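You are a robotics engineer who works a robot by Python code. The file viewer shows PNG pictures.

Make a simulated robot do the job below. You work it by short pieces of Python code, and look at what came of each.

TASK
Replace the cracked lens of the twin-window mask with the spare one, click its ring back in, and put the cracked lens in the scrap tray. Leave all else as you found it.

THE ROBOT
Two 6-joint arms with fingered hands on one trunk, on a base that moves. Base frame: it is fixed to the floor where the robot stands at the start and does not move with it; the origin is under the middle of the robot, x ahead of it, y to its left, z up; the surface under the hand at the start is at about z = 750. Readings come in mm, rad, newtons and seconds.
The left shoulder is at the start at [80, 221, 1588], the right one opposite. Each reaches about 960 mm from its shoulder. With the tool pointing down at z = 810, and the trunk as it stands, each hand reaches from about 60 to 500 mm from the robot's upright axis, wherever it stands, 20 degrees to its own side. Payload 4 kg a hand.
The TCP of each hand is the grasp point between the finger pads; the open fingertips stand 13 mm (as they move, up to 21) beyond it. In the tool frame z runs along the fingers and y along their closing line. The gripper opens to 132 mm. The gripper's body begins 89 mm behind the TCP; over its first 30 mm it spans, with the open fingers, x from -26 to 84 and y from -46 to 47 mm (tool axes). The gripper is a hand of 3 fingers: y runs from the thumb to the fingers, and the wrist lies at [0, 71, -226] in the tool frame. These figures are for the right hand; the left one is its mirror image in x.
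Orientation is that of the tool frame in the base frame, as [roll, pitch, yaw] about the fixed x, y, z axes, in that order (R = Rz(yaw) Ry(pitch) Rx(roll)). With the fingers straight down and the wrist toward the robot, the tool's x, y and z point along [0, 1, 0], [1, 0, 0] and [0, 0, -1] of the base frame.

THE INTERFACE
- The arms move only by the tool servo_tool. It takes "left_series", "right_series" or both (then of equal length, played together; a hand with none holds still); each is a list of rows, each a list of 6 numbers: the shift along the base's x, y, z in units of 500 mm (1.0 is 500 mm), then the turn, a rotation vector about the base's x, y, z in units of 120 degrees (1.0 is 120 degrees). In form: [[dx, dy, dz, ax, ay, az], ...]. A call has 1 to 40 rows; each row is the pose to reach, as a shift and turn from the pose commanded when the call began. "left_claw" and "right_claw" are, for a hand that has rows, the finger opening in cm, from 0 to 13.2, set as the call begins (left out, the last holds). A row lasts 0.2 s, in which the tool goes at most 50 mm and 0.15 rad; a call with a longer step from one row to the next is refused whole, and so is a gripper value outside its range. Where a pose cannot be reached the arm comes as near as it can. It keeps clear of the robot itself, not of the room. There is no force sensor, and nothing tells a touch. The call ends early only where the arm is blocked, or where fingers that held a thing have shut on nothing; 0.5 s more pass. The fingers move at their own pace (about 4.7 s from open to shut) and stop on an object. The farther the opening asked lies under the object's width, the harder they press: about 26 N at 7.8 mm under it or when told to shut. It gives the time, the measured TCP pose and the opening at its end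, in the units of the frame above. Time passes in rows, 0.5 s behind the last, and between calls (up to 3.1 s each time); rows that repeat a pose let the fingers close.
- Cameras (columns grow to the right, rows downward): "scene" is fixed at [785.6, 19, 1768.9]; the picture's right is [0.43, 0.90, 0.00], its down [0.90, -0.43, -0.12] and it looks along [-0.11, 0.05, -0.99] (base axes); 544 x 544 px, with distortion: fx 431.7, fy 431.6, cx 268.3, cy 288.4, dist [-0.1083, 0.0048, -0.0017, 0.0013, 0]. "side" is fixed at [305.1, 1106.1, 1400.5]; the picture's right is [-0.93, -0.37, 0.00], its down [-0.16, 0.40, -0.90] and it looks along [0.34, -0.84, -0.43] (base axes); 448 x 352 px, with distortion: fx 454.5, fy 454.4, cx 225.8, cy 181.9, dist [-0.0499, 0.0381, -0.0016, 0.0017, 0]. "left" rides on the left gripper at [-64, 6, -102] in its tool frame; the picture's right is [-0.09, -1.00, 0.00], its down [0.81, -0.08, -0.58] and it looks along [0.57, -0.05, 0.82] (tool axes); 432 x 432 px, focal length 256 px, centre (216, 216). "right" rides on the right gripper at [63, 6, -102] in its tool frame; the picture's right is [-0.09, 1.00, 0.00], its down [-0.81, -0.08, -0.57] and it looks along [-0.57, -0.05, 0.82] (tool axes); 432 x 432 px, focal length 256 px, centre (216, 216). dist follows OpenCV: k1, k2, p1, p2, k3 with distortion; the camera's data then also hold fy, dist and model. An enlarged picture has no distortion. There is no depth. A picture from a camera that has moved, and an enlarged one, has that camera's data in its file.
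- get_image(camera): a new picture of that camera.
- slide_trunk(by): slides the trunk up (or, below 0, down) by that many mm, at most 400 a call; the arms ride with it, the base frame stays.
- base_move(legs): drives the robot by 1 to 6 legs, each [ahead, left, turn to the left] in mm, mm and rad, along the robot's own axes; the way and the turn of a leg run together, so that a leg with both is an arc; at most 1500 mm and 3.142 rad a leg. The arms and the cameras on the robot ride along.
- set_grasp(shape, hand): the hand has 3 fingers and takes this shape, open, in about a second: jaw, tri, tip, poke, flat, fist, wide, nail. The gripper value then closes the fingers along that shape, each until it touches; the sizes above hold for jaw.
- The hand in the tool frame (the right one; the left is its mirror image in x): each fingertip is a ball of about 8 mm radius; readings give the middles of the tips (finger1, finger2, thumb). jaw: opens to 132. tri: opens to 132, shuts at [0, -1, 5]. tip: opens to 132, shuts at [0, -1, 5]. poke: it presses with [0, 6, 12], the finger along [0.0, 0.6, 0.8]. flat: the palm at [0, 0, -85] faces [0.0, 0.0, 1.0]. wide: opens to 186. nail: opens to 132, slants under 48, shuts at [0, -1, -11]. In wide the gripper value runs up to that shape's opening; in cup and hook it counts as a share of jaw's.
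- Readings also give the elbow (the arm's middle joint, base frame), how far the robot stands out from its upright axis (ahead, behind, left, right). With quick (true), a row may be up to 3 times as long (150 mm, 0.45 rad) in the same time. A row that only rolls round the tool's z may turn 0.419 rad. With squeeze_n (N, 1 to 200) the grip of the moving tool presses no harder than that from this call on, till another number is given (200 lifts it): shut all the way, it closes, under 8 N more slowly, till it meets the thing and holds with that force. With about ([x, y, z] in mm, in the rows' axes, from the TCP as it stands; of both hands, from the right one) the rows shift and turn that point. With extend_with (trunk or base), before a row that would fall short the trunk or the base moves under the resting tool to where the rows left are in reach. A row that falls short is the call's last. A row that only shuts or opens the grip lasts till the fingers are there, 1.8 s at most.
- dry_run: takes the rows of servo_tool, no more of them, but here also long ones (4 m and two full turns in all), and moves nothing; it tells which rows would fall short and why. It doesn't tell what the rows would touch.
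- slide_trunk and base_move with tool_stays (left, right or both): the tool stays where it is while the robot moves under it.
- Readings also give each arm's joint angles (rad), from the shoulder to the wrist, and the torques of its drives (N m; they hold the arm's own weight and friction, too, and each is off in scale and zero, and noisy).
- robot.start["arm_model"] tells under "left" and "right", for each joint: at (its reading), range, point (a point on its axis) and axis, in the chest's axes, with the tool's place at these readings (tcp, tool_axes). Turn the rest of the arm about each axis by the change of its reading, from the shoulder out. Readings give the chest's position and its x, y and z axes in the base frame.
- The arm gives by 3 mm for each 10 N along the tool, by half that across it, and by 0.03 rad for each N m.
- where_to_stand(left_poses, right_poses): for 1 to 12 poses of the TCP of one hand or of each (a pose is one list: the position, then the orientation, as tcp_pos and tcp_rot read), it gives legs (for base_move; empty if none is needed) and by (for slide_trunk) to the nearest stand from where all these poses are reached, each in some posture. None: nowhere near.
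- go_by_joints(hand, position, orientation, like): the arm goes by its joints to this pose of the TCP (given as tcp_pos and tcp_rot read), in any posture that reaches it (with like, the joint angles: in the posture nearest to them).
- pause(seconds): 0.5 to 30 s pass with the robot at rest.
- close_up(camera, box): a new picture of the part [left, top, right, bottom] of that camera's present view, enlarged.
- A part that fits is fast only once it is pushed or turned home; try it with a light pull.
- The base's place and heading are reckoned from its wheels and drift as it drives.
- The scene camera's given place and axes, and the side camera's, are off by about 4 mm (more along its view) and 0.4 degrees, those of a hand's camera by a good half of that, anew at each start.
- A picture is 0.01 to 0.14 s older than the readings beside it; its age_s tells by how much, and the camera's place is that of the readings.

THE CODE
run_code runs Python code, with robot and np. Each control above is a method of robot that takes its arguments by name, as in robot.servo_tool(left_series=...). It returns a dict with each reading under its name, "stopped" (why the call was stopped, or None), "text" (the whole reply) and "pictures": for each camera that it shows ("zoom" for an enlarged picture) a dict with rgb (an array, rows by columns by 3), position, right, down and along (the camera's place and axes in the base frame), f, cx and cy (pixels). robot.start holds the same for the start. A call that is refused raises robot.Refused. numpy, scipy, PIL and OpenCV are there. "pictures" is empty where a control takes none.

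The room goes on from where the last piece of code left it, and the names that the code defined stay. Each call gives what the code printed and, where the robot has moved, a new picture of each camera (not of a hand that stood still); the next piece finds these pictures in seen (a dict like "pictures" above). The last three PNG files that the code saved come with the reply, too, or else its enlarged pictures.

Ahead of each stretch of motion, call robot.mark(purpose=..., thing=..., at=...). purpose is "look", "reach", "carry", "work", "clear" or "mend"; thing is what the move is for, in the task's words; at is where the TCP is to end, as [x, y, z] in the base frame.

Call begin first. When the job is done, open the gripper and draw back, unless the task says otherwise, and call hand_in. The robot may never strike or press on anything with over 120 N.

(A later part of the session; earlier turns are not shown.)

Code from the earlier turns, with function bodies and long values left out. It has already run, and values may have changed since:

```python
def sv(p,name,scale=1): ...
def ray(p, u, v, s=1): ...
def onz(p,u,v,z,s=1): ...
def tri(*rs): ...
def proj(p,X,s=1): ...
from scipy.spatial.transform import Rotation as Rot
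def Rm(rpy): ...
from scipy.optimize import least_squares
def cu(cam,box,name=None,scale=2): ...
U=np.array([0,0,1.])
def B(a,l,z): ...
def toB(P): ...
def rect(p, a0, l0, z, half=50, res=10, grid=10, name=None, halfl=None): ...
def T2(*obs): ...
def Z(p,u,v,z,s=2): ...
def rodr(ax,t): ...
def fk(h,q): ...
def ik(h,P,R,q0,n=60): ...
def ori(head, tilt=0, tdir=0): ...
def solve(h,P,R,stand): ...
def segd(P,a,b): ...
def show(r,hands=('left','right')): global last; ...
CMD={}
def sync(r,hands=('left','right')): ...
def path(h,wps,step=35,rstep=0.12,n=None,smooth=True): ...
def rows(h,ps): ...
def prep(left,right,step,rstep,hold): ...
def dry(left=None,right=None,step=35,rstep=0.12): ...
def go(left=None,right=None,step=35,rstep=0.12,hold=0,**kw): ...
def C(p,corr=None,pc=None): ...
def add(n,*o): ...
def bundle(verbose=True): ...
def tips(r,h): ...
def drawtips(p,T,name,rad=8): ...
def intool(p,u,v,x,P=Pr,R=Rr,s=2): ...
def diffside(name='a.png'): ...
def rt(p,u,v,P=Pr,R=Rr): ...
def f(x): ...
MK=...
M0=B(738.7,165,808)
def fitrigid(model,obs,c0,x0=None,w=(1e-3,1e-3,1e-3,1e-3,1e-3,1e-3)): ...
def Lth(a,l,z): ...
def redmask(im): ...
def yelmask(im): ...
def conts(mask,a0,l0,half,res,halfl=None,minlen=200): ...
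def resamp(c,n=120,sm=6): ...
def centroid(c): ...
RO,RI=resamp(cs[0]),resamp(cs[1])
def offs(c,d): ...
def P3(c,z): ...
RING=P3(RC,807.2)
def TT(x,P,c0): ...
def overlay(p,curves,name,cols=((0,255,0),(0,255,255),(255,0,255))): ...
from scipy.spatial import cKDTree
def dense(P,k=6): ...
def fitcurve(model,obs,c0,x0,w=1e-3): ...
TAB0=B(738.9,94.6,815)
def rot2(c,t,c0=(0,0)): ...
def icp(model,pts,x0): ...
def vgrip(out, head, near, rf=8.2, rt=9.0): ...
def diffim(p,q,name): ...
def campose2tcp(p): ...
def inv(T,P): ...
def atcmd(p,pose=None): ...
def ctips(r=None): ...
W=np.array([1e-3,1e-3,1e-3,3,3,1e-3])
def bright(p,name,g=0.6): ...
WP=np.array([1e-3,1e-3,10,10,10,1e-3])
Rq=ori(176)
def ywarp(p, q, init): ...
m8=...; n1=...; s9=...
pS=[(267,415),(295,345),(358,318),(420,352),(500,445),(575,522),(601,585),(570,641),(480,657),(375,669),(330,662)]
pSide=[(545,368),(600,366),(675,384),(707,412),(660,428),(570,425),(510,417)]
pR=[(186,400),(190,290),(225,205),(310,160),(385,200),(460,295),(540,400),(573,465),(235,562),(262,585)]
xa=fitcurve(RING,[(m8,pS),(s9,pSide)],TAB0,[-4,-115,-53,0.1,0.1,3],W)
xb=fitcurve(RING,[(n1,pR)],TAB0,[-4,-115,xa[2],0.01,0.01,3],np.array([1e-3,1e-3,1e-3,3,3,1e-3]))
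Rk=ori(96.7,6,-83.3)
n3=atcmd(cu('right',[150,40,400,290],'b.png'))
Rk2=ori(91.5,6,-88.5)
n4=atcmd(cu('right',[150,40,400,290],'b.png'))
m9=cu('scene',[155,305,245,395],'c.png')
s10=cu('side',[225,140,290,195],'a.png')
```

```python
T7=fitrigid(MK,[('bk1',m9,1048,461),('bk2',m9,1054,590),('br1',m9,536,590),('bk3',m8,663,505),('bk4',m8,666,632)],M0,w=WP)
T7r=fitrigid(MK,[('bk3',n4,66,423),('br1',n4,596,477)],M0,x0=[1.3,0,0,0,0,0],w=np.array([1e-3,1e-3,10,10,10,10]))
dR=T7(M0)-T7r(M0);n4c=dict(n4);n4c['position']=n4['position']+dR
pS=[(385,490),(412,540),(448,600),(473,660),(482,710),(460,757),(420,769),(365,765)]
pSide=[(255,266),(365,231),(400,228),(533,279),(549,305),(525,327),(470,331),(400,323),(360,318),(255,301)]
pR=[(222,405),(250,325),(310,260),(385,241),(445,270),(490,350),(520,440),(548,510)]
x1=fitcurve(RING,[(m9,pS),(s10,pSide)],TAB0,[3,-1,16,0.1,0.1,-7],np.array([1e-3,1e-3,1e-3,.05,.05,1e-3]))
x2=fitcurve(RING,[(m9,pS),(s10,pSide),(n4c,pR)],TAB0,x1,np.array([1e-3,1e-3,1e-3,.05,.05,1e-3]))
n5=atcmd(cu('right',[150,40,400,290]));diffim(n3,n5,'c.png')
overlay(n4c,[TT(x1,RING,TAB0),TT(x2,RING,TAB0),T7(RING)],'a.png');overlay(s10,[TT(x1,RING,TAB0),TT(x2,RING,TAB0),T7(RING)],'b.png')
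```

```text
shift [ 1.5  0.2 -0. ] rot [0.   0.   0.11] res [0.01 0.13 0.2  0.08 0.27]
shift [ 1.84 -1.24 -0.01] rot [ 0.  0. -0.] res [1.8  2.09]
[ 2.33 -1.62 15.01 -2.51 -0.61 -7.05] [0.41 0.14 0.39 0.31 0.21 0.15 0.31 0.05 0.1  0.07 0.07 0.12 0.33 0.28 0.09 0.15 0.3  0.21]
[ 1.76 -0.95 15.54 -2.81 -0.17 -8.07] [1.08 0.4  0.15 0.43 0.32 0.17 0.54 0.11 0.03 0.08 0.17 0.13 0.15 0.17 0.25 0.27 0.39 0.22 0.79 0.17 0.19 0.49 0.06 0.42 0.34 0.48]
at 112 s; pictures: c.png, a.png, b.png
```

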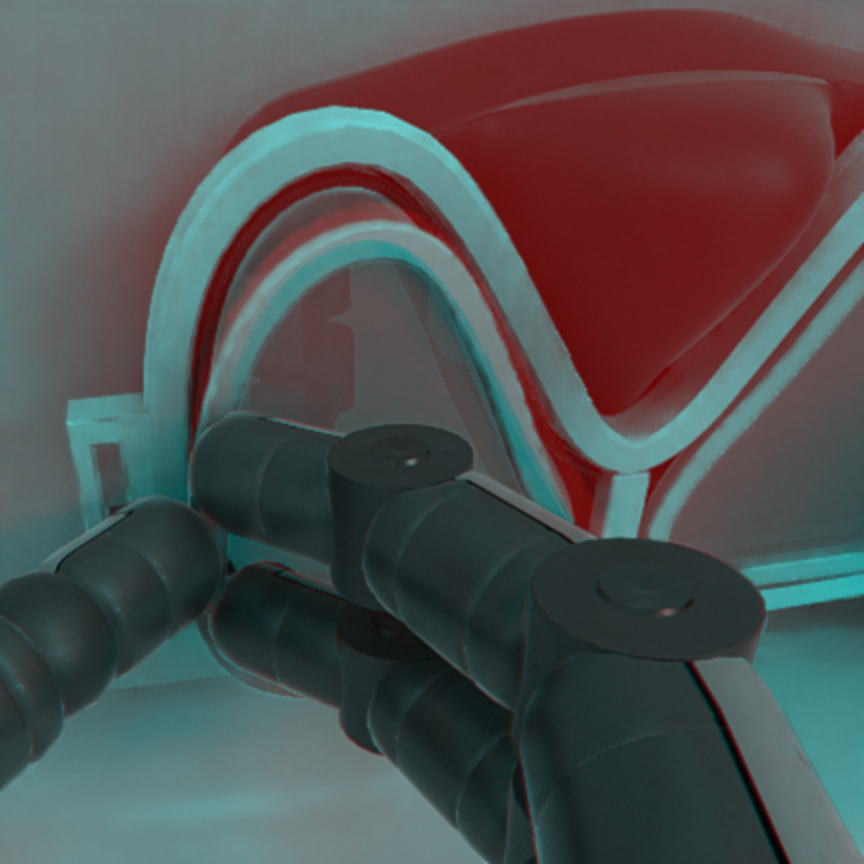

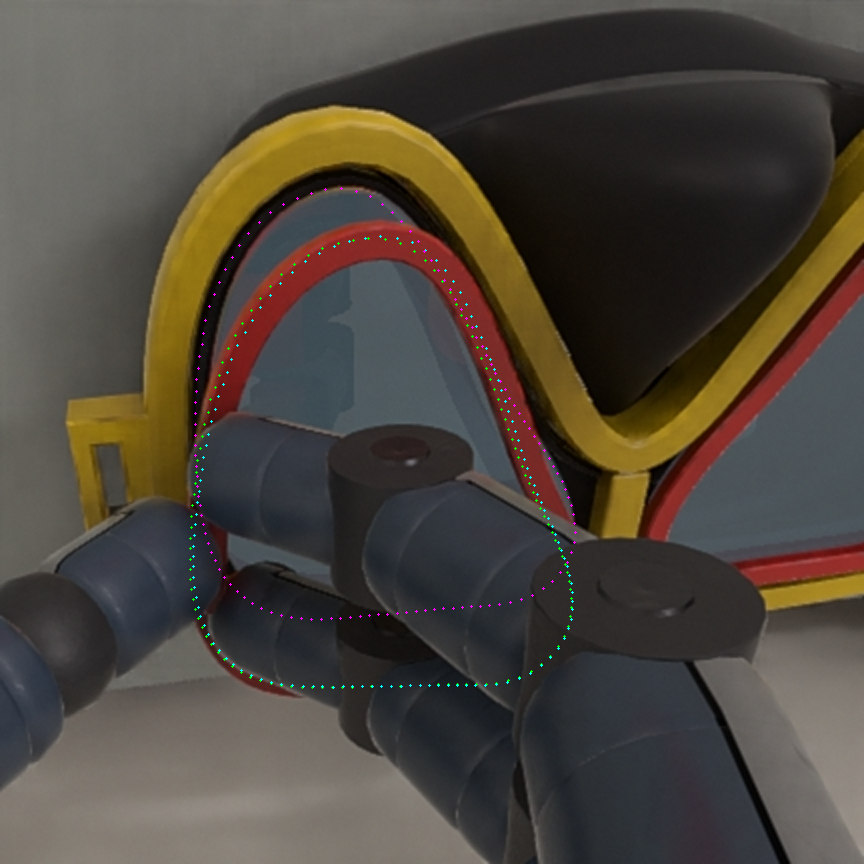

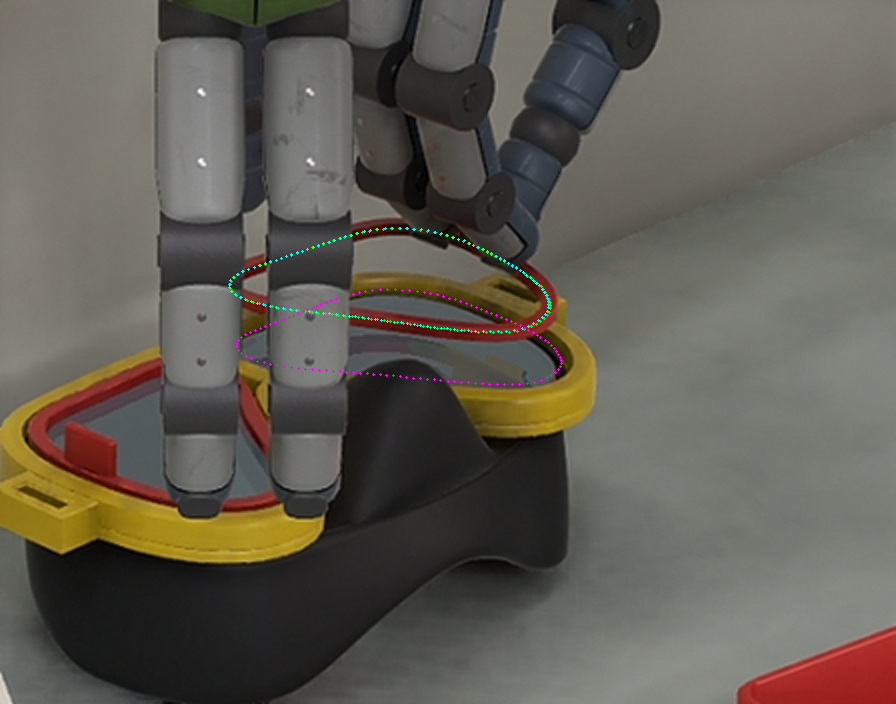

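```python
def correct(x,dz):
    Rr_=Rot.from_rotvec(B(*np.radians(x[3:]))).as_matrix();Rt_=Rot.from_rotvec(U*np.radians(0.11)).as_matrix()
    dRm=Rt_@Rr_.T;c=TT(x,TAB0,TAB0);tgt=T7(TAB0)+U*dz
    P,R=CMD['right'];return (tgt+dRm@(P-c),dRm@R)
w=correct(x1,6);print(toB(w[0]))
r=go(right=[w],step=4,rstep=.05)
n6=atcmd(cu('right',[150,40,400,290],'b.png'))
m10=cu('scene',[155,305,245,395],'c.png')
s11=cu('side',[225,140,290,195],'a.png');
```

```text
[740.35  94.62 824.98]
stopped: None t 113.1 base [212.8, 89.6, -0.182] chest [215.6, 86.1, 1502.7]
right B [739.76  94.17 825.5 ] head 98.6 z [-0.023, 0.148, -0.989] w 1.1 jaw [[12.6, 6.6, 4.2], [-11.6, 5.8, 3.9], [0.3, -7.5, 3.1]]
   q [-0.145, 0.298, 0.0, 1.103, -0.536, -1.534, -1.307] tq [1.09, 13.71, 0.58, 5.94, -0.51, -0.18, -0.12]
   err right [-0.59 -0.45  0.52] [ 0.12 -0.31 -0.04]
at 113 s; pictures: scene, right, side, b.png, c.png, a.png
```

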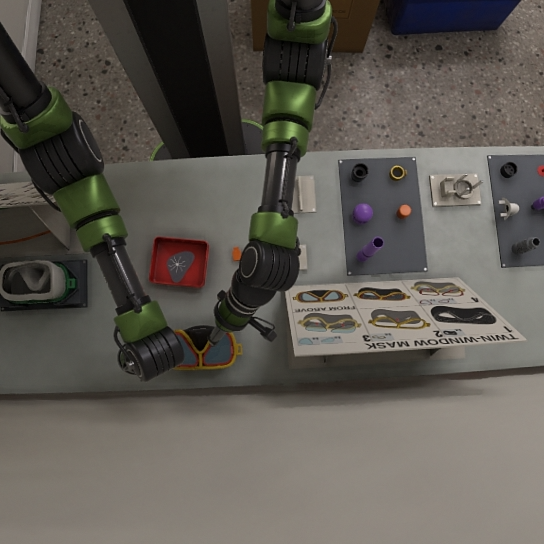

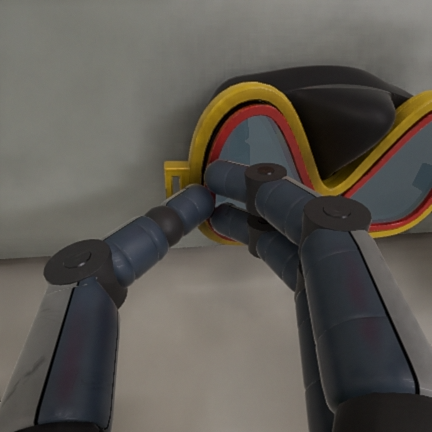

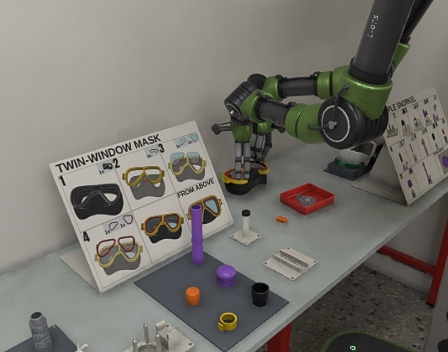

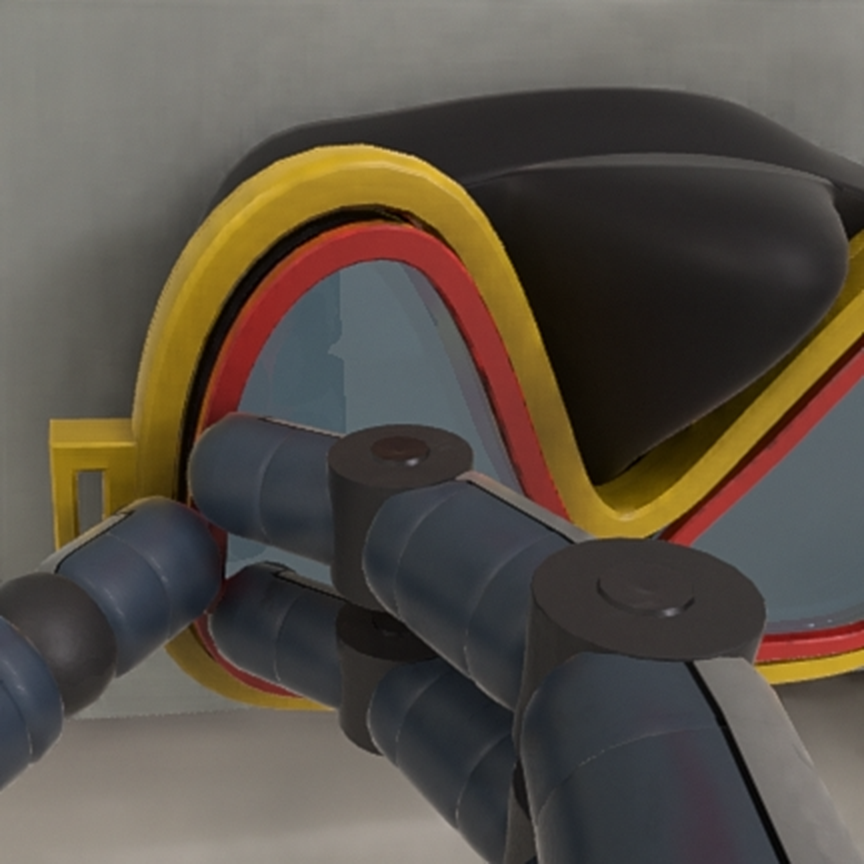

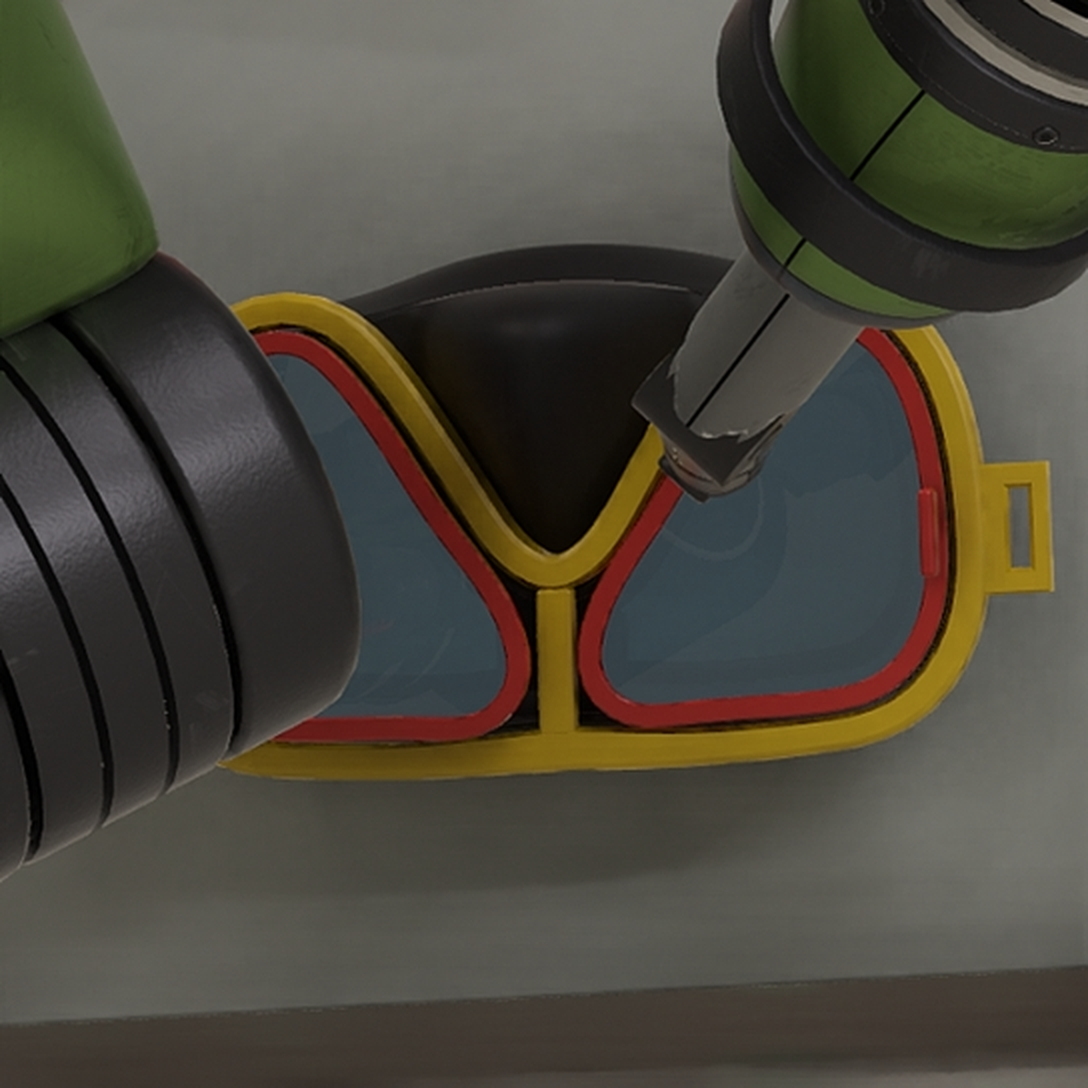

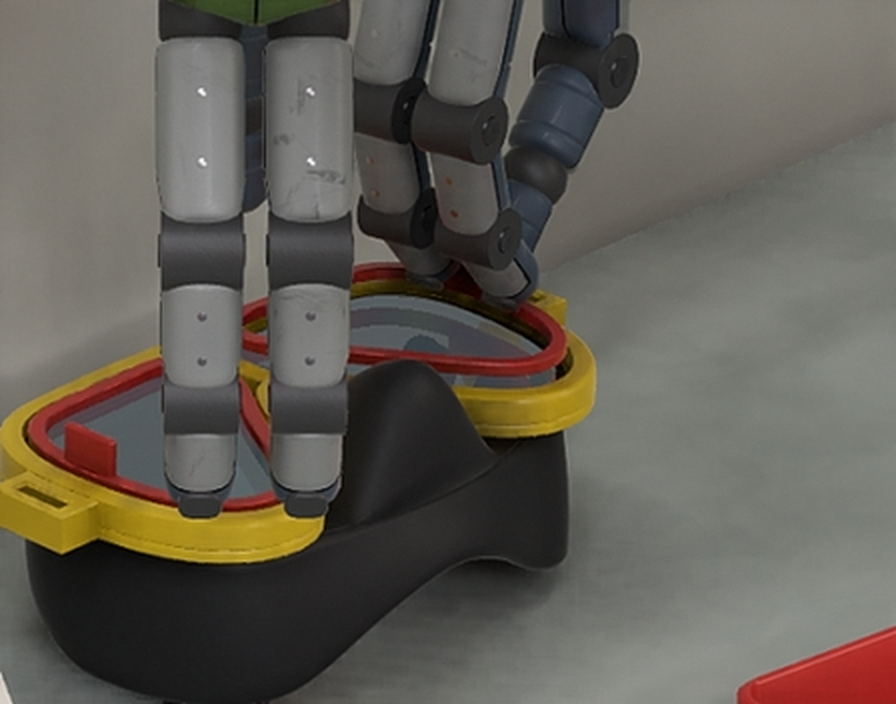

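```python
pS=[(290,343),(335,368),(380,432),(430,508),(490,585),(517,640),(515,690),(480,722),(420,729),(330,729)]
pSide=[(255,309),(365,274),(395,272),(540,321),(557,345),(530,364),(480,366),(420,359),(360,354),(255,343)]
x3=fitcurve(RING,[(m10,pS),(s11,pSide)],TAB0,[1.5,.2,6,0.1,0.1,.1],np.array([1e-3,1e-3,1e-3,.05,.05,1e-3]))
def ringfit(p,z,Tmask):
    raw,_=rect(p,735,125,z,50,10);cs=conts(redmask(raw),735,125,50,10,minlen=100);pts=np.concatenate(cs)
    ri=toB(Tmask(P3(RI,808.5)))[:,:2];ro=toB(Tmask(P3(RO,808.5)))[:,:2];c0=centroid(ri)
    tr=cKDTree(np.r_[dense(ri,20),dense(ro,20)]);pts=pts[(tr.query(pts)[0]<1.8)&(pts[:,1]>100)]
    s=least_squares(lambda x:tr.query(rot2(pts-x[:2],-x[2],c0))[0],[.05,.05,.05],loss='soft_l1',f_scale=.15,diff_step=1e-2);print('offset at centre, yaw',s.x,np.median(s.fun),len(pts));return s.x
xo=ringfit(m10,814.5,T7)
```

```text
[ 1.77  0.82  4.79  0.37 -0.02 -0.05] [0.32 0.31 0.51 0.42 0.15 0.2  0.01 0.31 0.07 0.21 0.39 0.13 0.11 0.08 0.48 0.06 0.26 0.26 0.04 0.36]
offset at centre, yaw [-0.04  0.77 -0.54] 0.08280656866676105 2491
at 113 s; pictures: none, as the robot has not moved
```

```python
P,R=CMD['right'];R2=rodr(U,np.radians(0.3))@R
r=go(right=[(P+B(0.05,-0.55,-1.2),R2),(P+B(0.05,-0.55,-5.5),R2)],step=1.5)
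n7=atcmd(cu('right',[150,40,400,290],'b.png'))
m11=cu('scene',[155,305,245,395],'c.png')
s12=cu('side',[225,140,290,195],'a.png');
xo=ringfit(m11,810,T7)
```

```text
stopped: None t 114.4 base [212.8, 89.6, -0.182] chest [215.1, 86.2, 1502.8]
right B [740.65  94.65 822.1 ] head 99.1 z [-0.028, 0.147, -0.989] w 0.4 jaw [[12.6, 6.6, 4.2], [-11.6, 5.8, 3.9], [0.0, -7.1, 3.2]]
   q [-0.145, 0.304, 0.0, 1.086, -0.538, -1.518, -1.311] tq [0.39, 11.63, 0.62, 5.05, -0.07, -0.14, -0.1]
   err right [0.24 0.58 2.62] [ 0.04 -0.15  0.18]
offset at centre, yaw [-0.16  0.38  0.8 ] 0.09799758757060413 2469
at 114 s; pictures: scene, right, side, b.png, c.png, a.png
```

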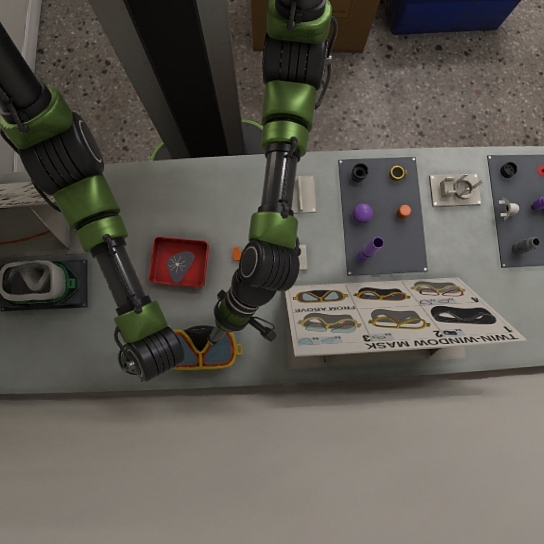

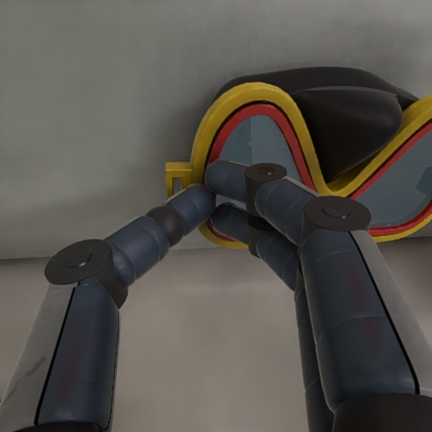

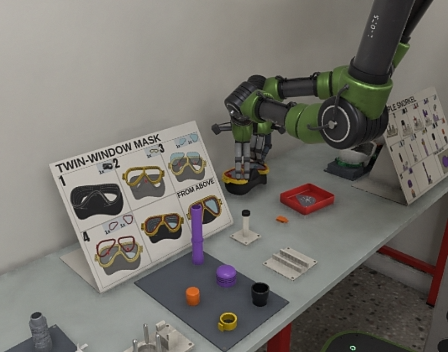

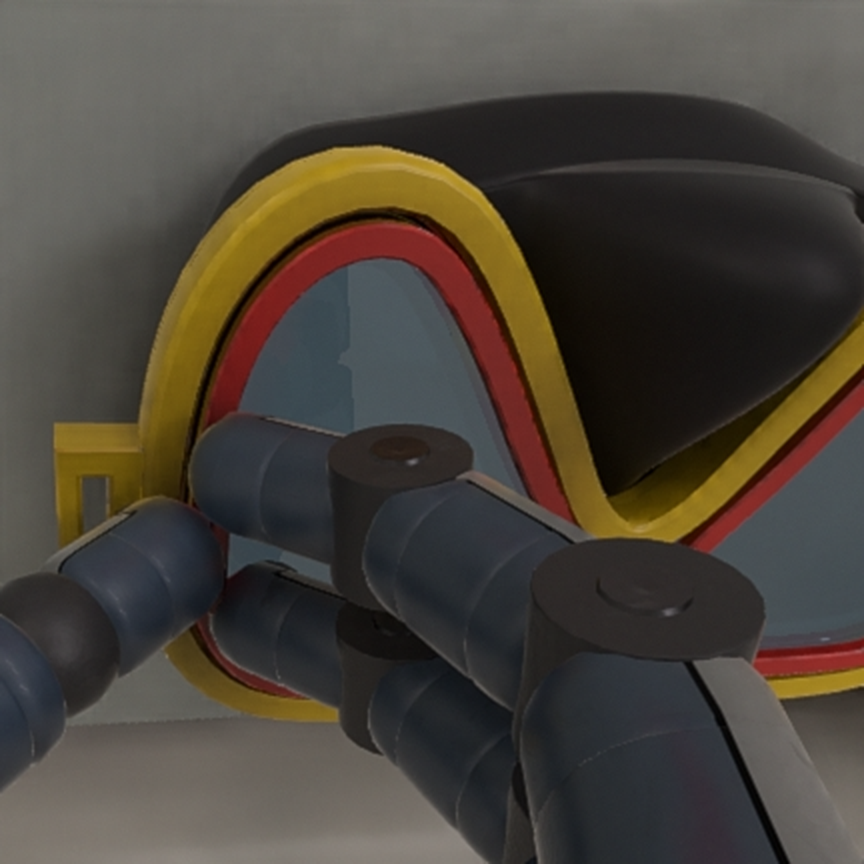

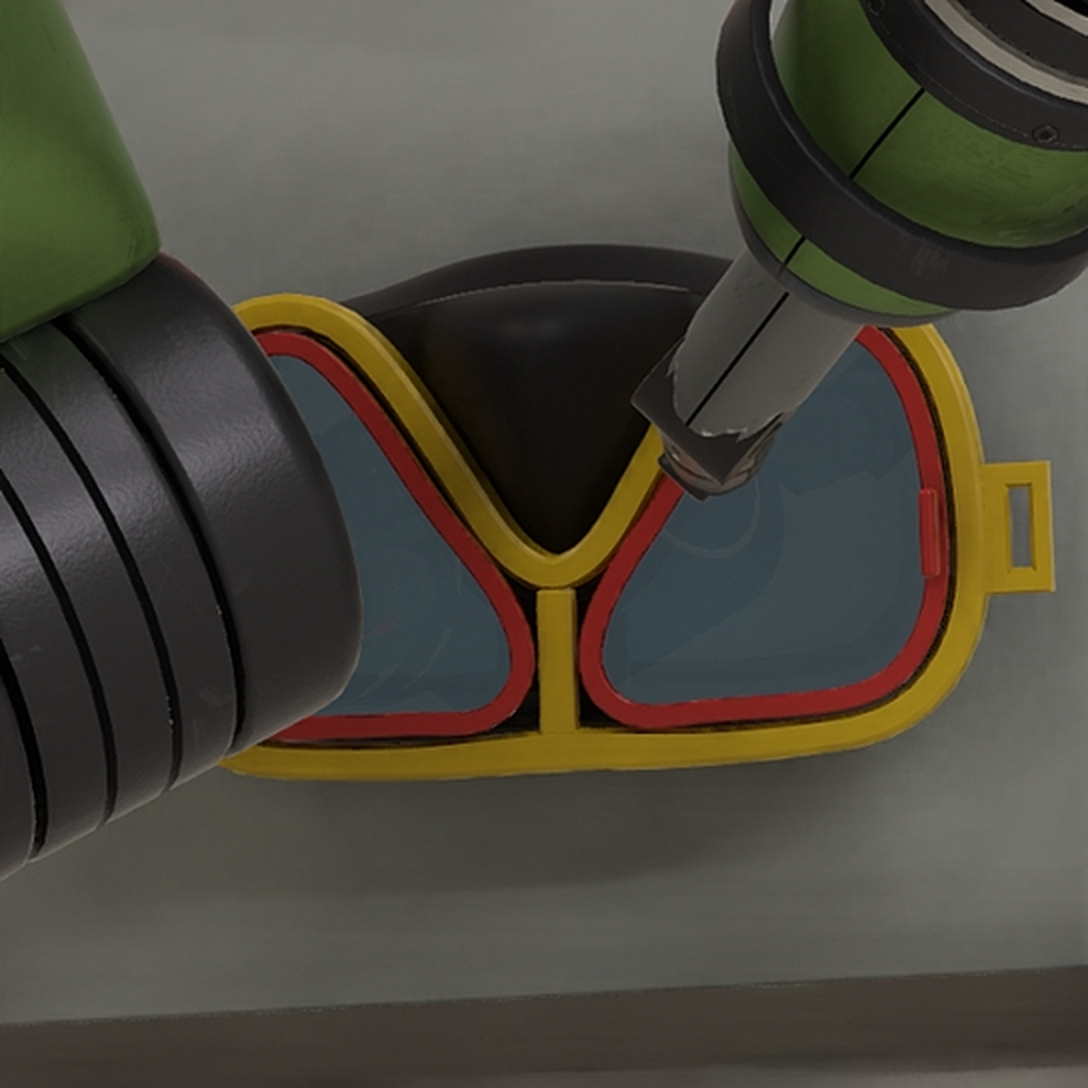

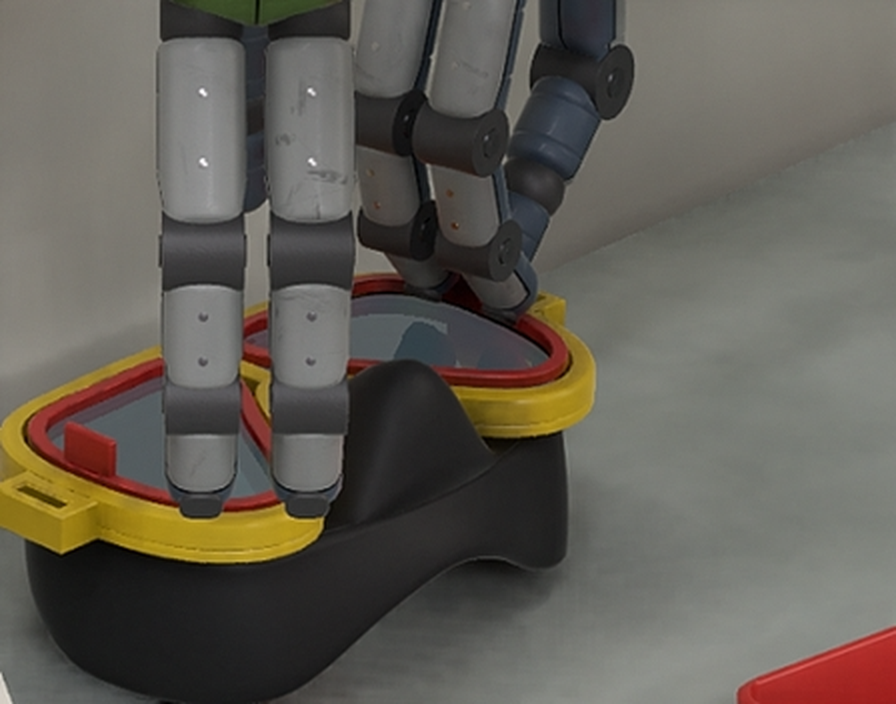

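```python
rc=toB(T7(RING))[:,:2]
pp,ww=vgrip(rc,176,[700,115],rf=.4,rt=.4);print(pp,ww)
P,R=CMD['right']
robot.mark(purpose='clear',thing='ring of the cracked lens',at=(P+U*4).tolist())
r=go(right=[(P+U*1.5,None),(P+U*2.3,None),(P+U*3.2,None),(P+U*4.5,None)],right_claw=1.2)
cu('right',[150,40,400,290],'a.png')
robot.mark(purpose='reach',thing='ring of the cracked lens',at=B(pp[0],pp[1],826).tolist())
r=go(right=[(P+U*20,None),(B(739,104,843),ori(135,3,-85)),(B(pp[0],pp[1],838),ori(172)),(B(pp[0],pp[1],827),Rq)],rstep=.14,right_claw=round((ww+0.5)/10,2),squeeze_n=200)
print(toB(ctips()))
n8=atcmd(cu('right',[60,60,380,380],'b.png'))
m12=cu('scene',[155,305,245,395],'c.png')
```

```text
[737.31 112.99] 47.924093996825945
stopped: None t 115.9 base [212.8, 89.6, -0.182] chest [215.8, 86.1, 1502.7]
right B [740.88  94.1  823.4 ] head 99.1 z [-0.029, 0.147, -0.989] w 11.1 jaw [[12.3, 14.2, 5.7], [-11.6, 14.2, 5.0], [0.5, -13.8, 3.5]]
   q [-0.145, 0.3, 0.0, 1.1, -0.536, -1.527, -1.316] tq [0.98, 13.87, 0.63, 6.55, -0.5, -0.23, -0.09]
   err right [ 0.47  0.03 -0.58] [ 0.09 -0.08  0.18]
stopped: None t 119.1 base [212.8, 89.6, -0.182] chest [215.3, 86.2, 1502.7]
right B [737.64 113.23 825.8 ] head 176.1 z [-0.001, 0.0, -1.0] w 47.7 jaw [[11.3, 32.1, 5.7], [-12.3, 31.8, 4.7], [-0.3, -33.5, 4.6]]
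   q [-0.175, 0.098, 0.0, 1.351, -0.389, -0.843, -2.515] tq [1.39, 10.91, 0.46, 6.69, -0.33, 0.24, -0.16]
   err right [ 0.34  0.24 -1.2 ] [0.   0.03 0.1 ]
[[704.5  103.96 821.3 ]
 [706.44 127.48 822.3 ]
 [770.75 110.96 822.4 ]]
at 119 s; pictures: scene, right, side, a.png, b.png, c.png
```

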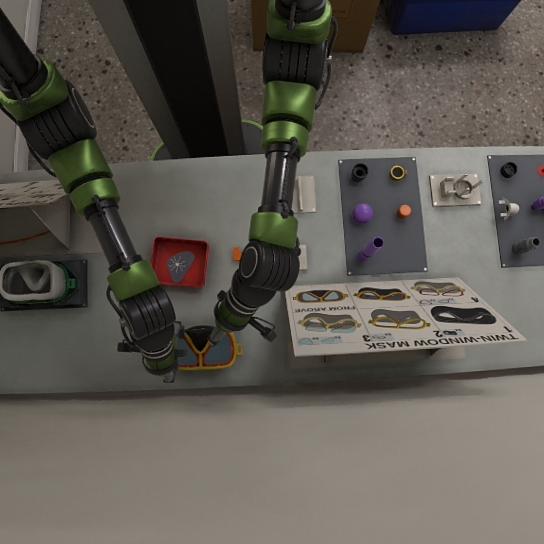

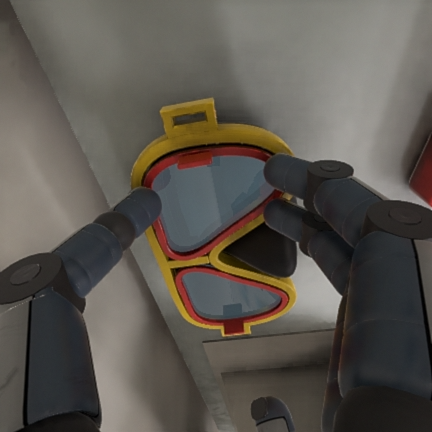

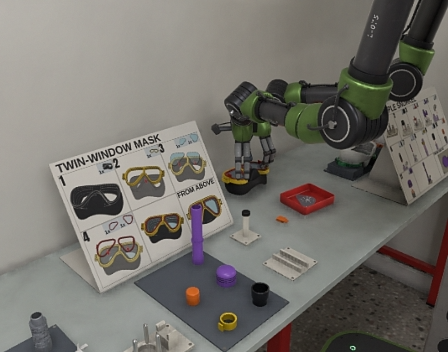

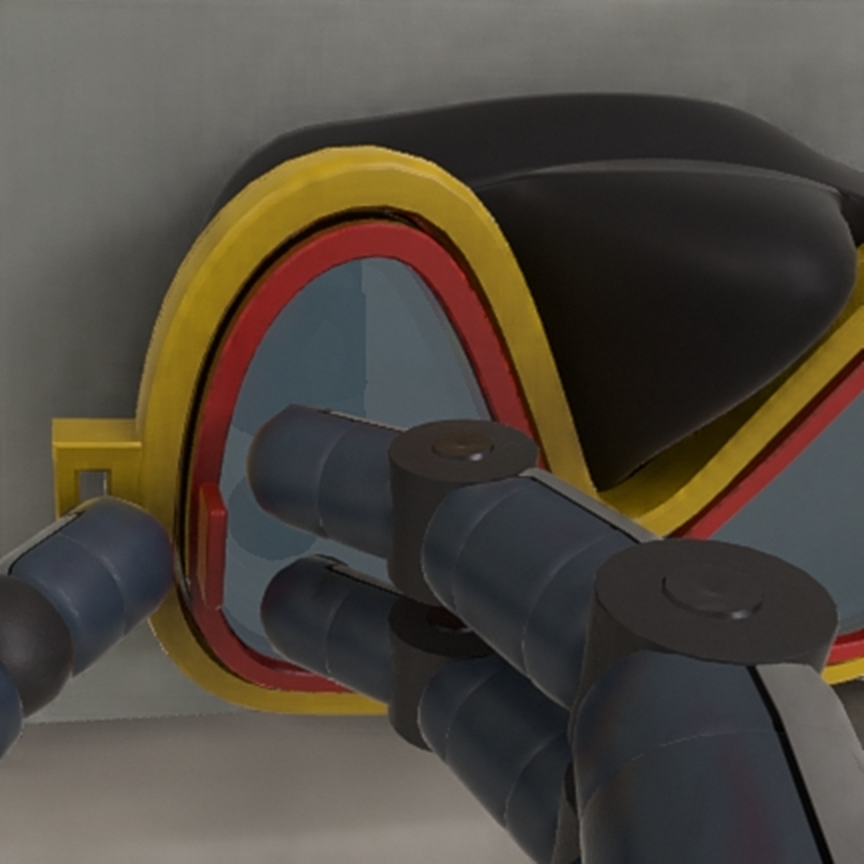

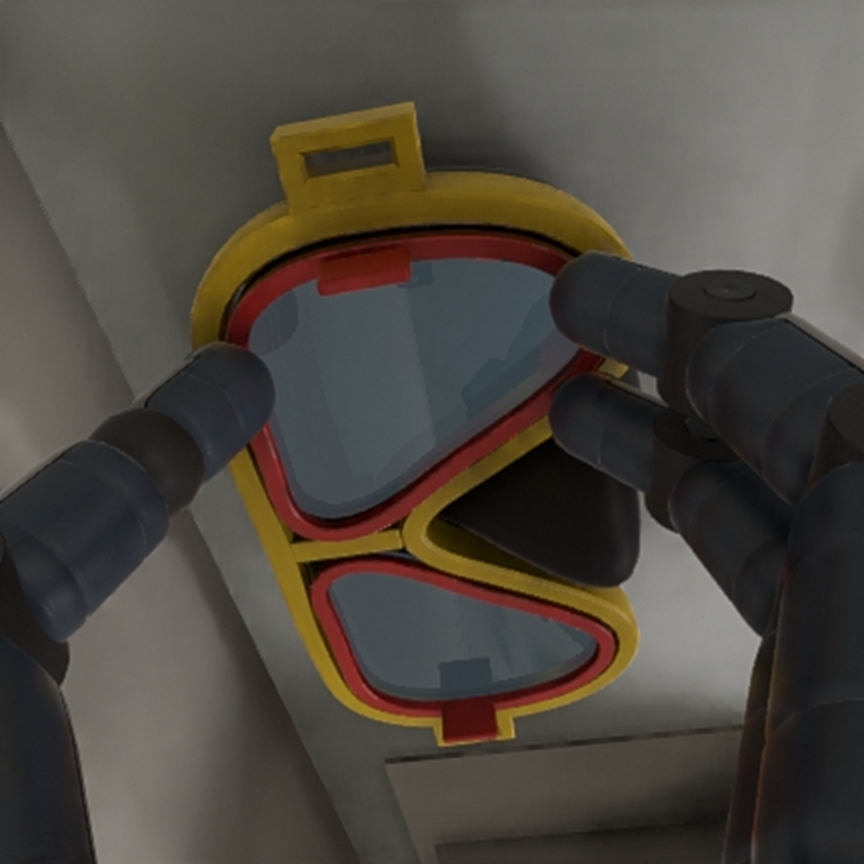

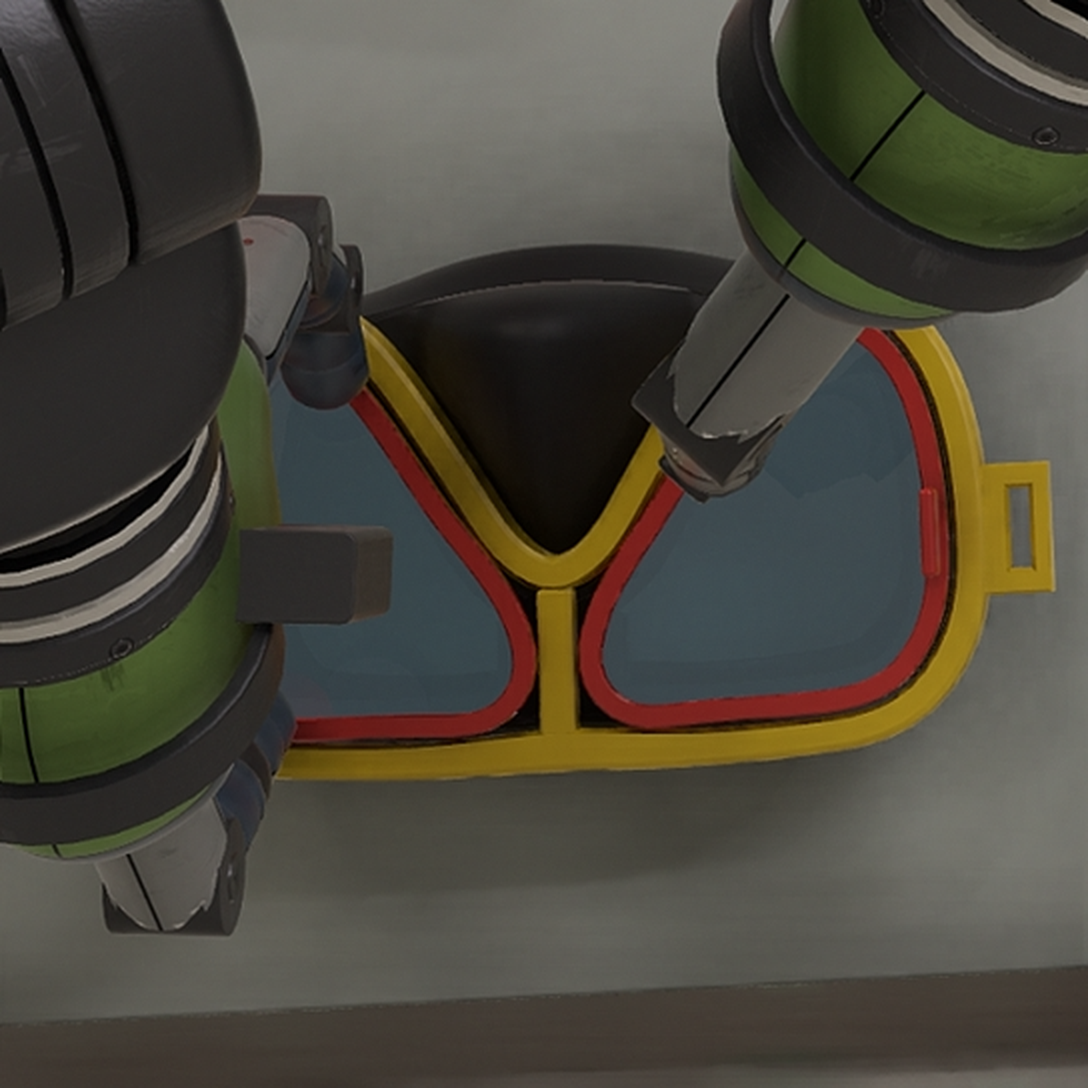

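```python
s13=cu('side',[225,140,290,195])
robot.mark(purpose='work',thing='ring of the cracked lens',at=B(pp[0],pp[1],821).tolist())
r=go(right=[(B(pp[0],pp[1],813),Rq)],step=2.4)
print(toB(tips(r,'right')))
n9=atcmd(cu('right',[60,60,380,380],'b.png'))
s14=cu('side',[225,140,290,195],'c.png');diffim(s13,s14,'a.png')
```

```text
stopped: None t 120.9 base [212.7, 89.6, -0.182] chest [211.2, 87.1, 1501.7]
right B [738.12 113.65 821.  ] head 176.1 z [-0.004, 0.002, -1.0] w 49.9 jaw [[11.7, 32.9, 5.1], [-12.0, 33.3, 4.5], [0.7, -31.8, 4.2]]
   q [-0.171, 0.112, 0.0, 1.316, -0.387, -0.824, -2.513] tq [1.37, 5.57, 0.64, 1.53, 0.0, 0.28, 0.04]
   err right [0.81 0.66 8.  ] [0.13 0.25 0.1 ]
[[704.48 104.22 816.03]
 [705.69 127.89 816.68]
 [769.78 110.8  816.65]]
at 121 s; pictures: scene, right, side, b.png, c.png, a.png
```

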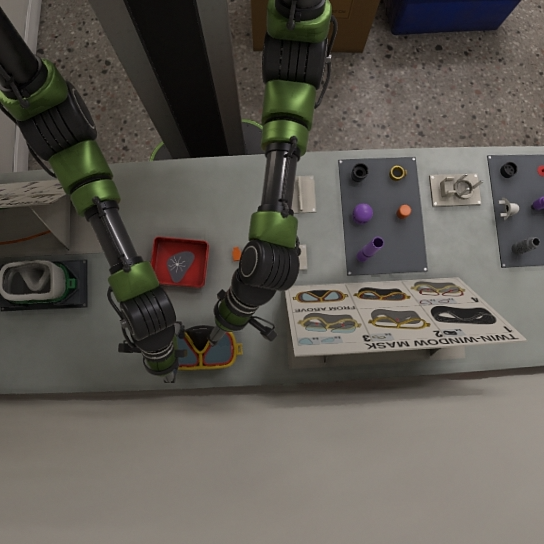

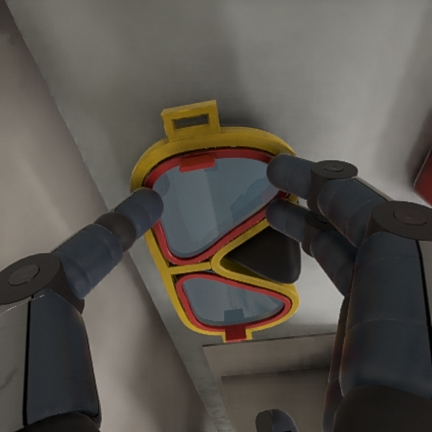

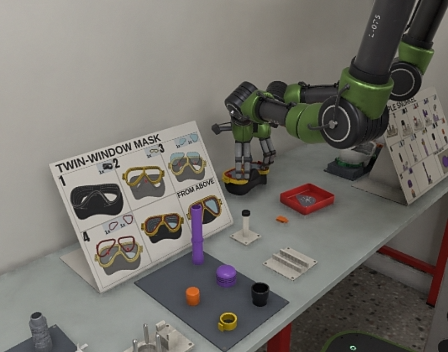

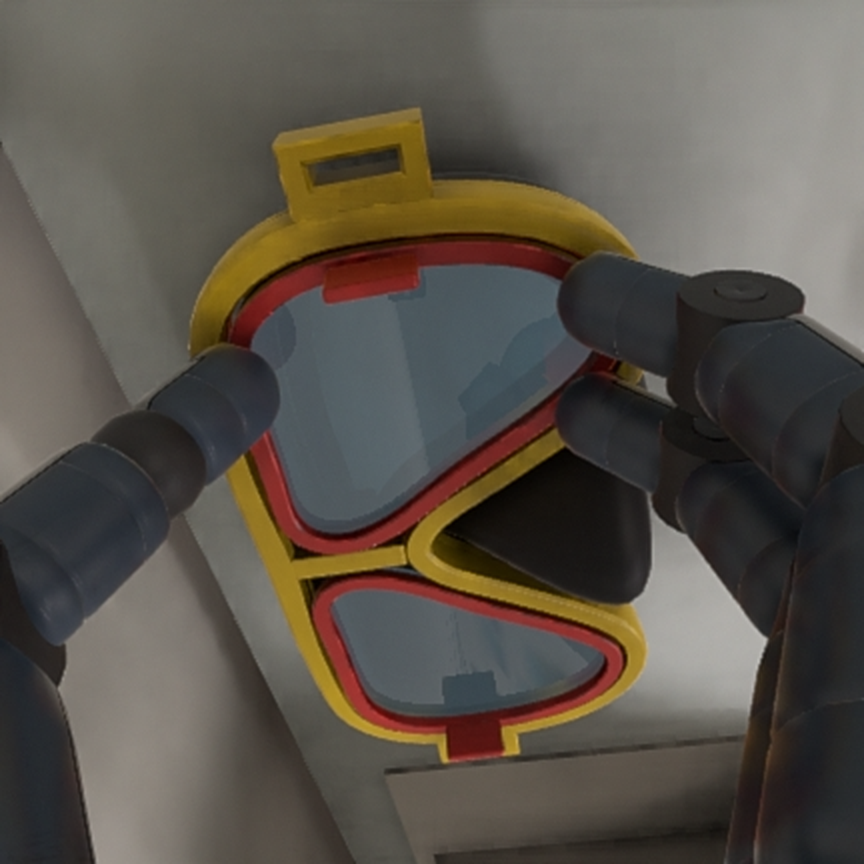

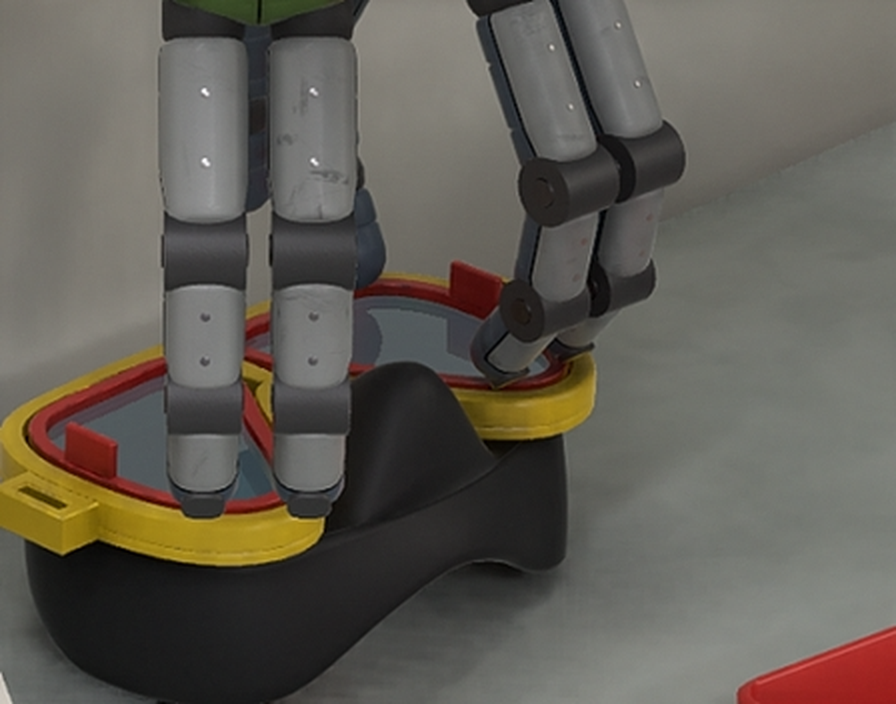

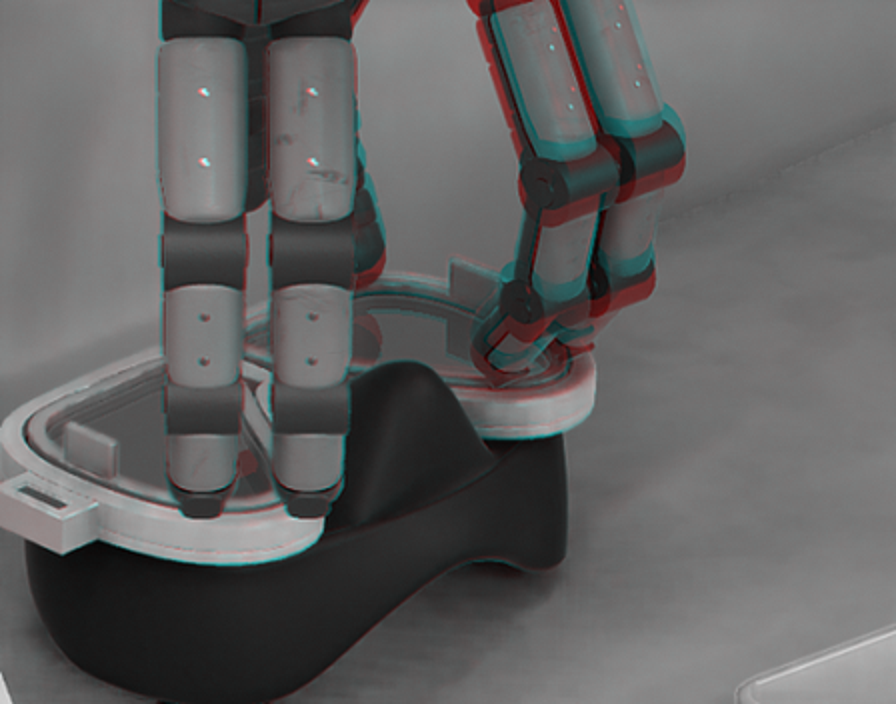

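```python
import inspect
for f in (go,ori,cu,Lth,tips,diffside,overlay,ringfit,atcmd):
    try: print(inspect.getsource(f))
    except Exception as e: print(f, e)
print(CMD)
print({k:(np.array(v).shape) for k,v in MK.items()})
print(np.round([toB(p) for p in T7(RING)[::max(1,len(RING)//24)]],1))
a1=cu('side',[225,140,290,195],'a1')
a2=cu('right',[100,100,332,332],'a2')
```

```text
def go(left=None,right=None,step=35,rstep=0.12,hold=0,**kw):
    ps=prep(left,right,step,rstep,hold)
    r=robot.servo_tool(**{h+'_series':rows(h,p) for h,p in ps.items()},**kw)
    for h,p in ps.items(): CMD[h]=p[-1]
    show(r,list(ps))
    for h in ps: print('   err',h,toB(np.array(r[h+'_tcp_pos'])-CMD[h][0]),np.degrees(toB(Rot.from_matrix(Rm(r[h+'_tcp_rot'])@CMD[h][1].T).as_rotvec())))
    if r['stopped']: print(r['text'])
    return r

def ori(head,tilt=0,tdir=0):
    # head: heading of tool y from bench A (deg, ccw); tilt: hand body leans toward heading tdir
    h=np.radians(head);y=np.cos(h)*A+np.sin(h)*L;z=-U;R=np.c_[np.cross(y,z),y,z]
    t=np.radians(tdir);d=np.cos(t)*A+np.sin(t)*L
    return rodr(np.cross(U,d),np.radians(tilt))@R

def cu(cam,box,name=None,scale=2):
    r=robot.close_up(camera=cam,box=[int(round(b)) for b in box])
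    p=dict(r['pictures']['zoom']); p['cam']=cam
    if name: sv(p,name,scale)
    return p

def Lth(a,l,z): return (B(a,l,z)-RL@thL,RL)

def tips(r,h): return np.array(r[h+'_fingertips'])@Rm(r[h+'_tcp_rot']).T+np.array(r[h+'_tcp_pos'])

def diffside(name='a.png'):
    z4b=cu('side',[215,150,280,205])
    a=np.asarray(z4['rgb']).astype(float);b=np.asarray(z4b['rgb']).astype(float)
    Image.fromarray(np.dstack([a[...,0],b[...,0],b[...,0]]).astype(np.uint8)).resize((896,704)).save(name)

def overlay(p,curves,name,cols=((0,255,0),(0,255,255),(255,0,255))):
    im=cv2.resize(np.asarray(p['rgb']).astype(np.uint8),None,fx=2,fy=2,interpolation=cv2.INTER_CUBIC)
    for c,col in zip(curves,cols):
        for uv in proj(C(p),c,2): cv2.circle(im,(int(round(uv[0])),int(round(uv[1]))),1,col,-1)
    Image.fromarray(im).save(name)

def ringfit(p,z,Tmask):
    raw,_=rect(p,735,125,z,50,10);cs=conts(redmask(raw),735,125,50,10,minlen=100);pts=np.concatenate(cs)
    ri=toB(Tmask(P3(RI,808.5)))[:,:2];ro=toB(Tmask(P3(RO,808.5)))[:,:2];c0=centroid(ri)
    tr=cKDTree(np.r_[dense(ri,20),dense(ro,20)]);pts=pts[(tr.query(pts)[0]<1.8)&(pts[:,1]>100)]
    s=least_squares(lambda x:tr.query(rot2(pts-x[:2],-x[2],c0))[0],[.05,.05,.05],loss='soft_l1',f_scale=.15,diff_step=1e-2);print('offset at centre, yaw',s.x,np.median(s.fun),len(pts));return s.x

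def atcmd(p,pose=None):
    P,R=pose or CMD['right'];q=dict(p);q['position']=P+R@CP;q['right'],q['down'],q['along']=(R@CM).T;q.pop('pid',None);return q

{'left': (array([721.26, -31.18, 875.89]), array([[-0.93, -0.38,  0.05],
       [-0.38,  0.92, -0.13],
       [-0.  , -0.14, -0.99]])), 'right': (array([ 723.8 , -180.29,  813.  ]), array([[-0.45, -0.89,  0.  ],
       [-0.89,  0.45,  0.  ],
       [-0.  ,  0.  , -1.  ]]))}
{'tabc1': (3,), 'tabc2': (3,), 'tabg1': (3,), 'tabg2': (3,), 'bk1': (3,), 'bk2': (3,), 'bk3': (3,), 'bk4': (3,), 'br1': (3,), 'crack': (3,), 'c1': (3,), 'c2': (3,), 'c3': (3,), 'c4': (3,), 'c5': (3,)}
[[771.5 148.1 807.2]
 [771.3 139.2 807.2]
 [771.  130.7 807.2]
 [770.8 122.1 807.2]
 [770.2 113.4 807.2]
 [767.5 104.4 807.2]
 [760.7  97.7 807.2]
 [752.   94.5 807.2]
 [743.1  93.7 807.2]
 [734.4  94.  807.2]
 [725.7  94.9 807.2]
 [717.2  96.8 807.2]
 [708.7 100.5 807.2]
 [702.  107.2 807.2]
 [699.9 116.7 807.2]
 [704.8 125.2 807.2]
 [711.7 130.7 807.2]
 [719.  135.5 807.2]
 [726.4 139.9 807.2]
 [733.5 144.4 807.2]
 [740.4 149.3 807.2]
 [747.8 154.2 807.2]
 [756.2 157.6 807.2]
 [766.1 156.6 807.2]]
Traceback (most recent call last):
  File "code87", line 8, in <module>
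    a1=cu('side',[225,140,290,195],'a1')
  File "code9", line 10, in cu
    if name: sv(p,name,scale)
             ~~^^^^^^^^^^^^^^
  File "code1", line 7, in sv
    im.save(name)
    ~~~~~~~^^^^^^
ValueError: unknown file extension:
at 121 s; pictures: 262_zoom.png
```

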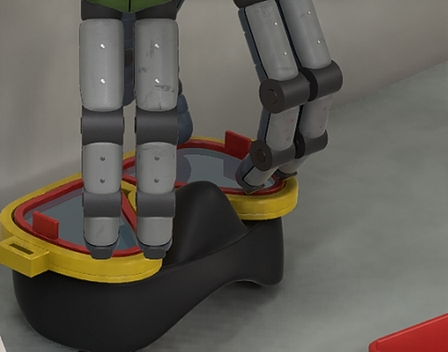

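```python
a1=cu('side',[240,150,275,178],'a1.png')
overlay(a1,[T7(RING),np.array([T7(MK['tabc1']),T7(MK['tabc2'])]).reshape(-1,3)],'a2.png')
a3=cu('right',[60,60,372,372],'a3.png')
print(toB(T7(MK['tabc1'])),toB(T7(MK['tabc2'])))
```

```text
[732.75  94.78 818.06] [748.27  94.91 818.61]
at 121 s; pictures: a1.png, a2.png, a3.png
```

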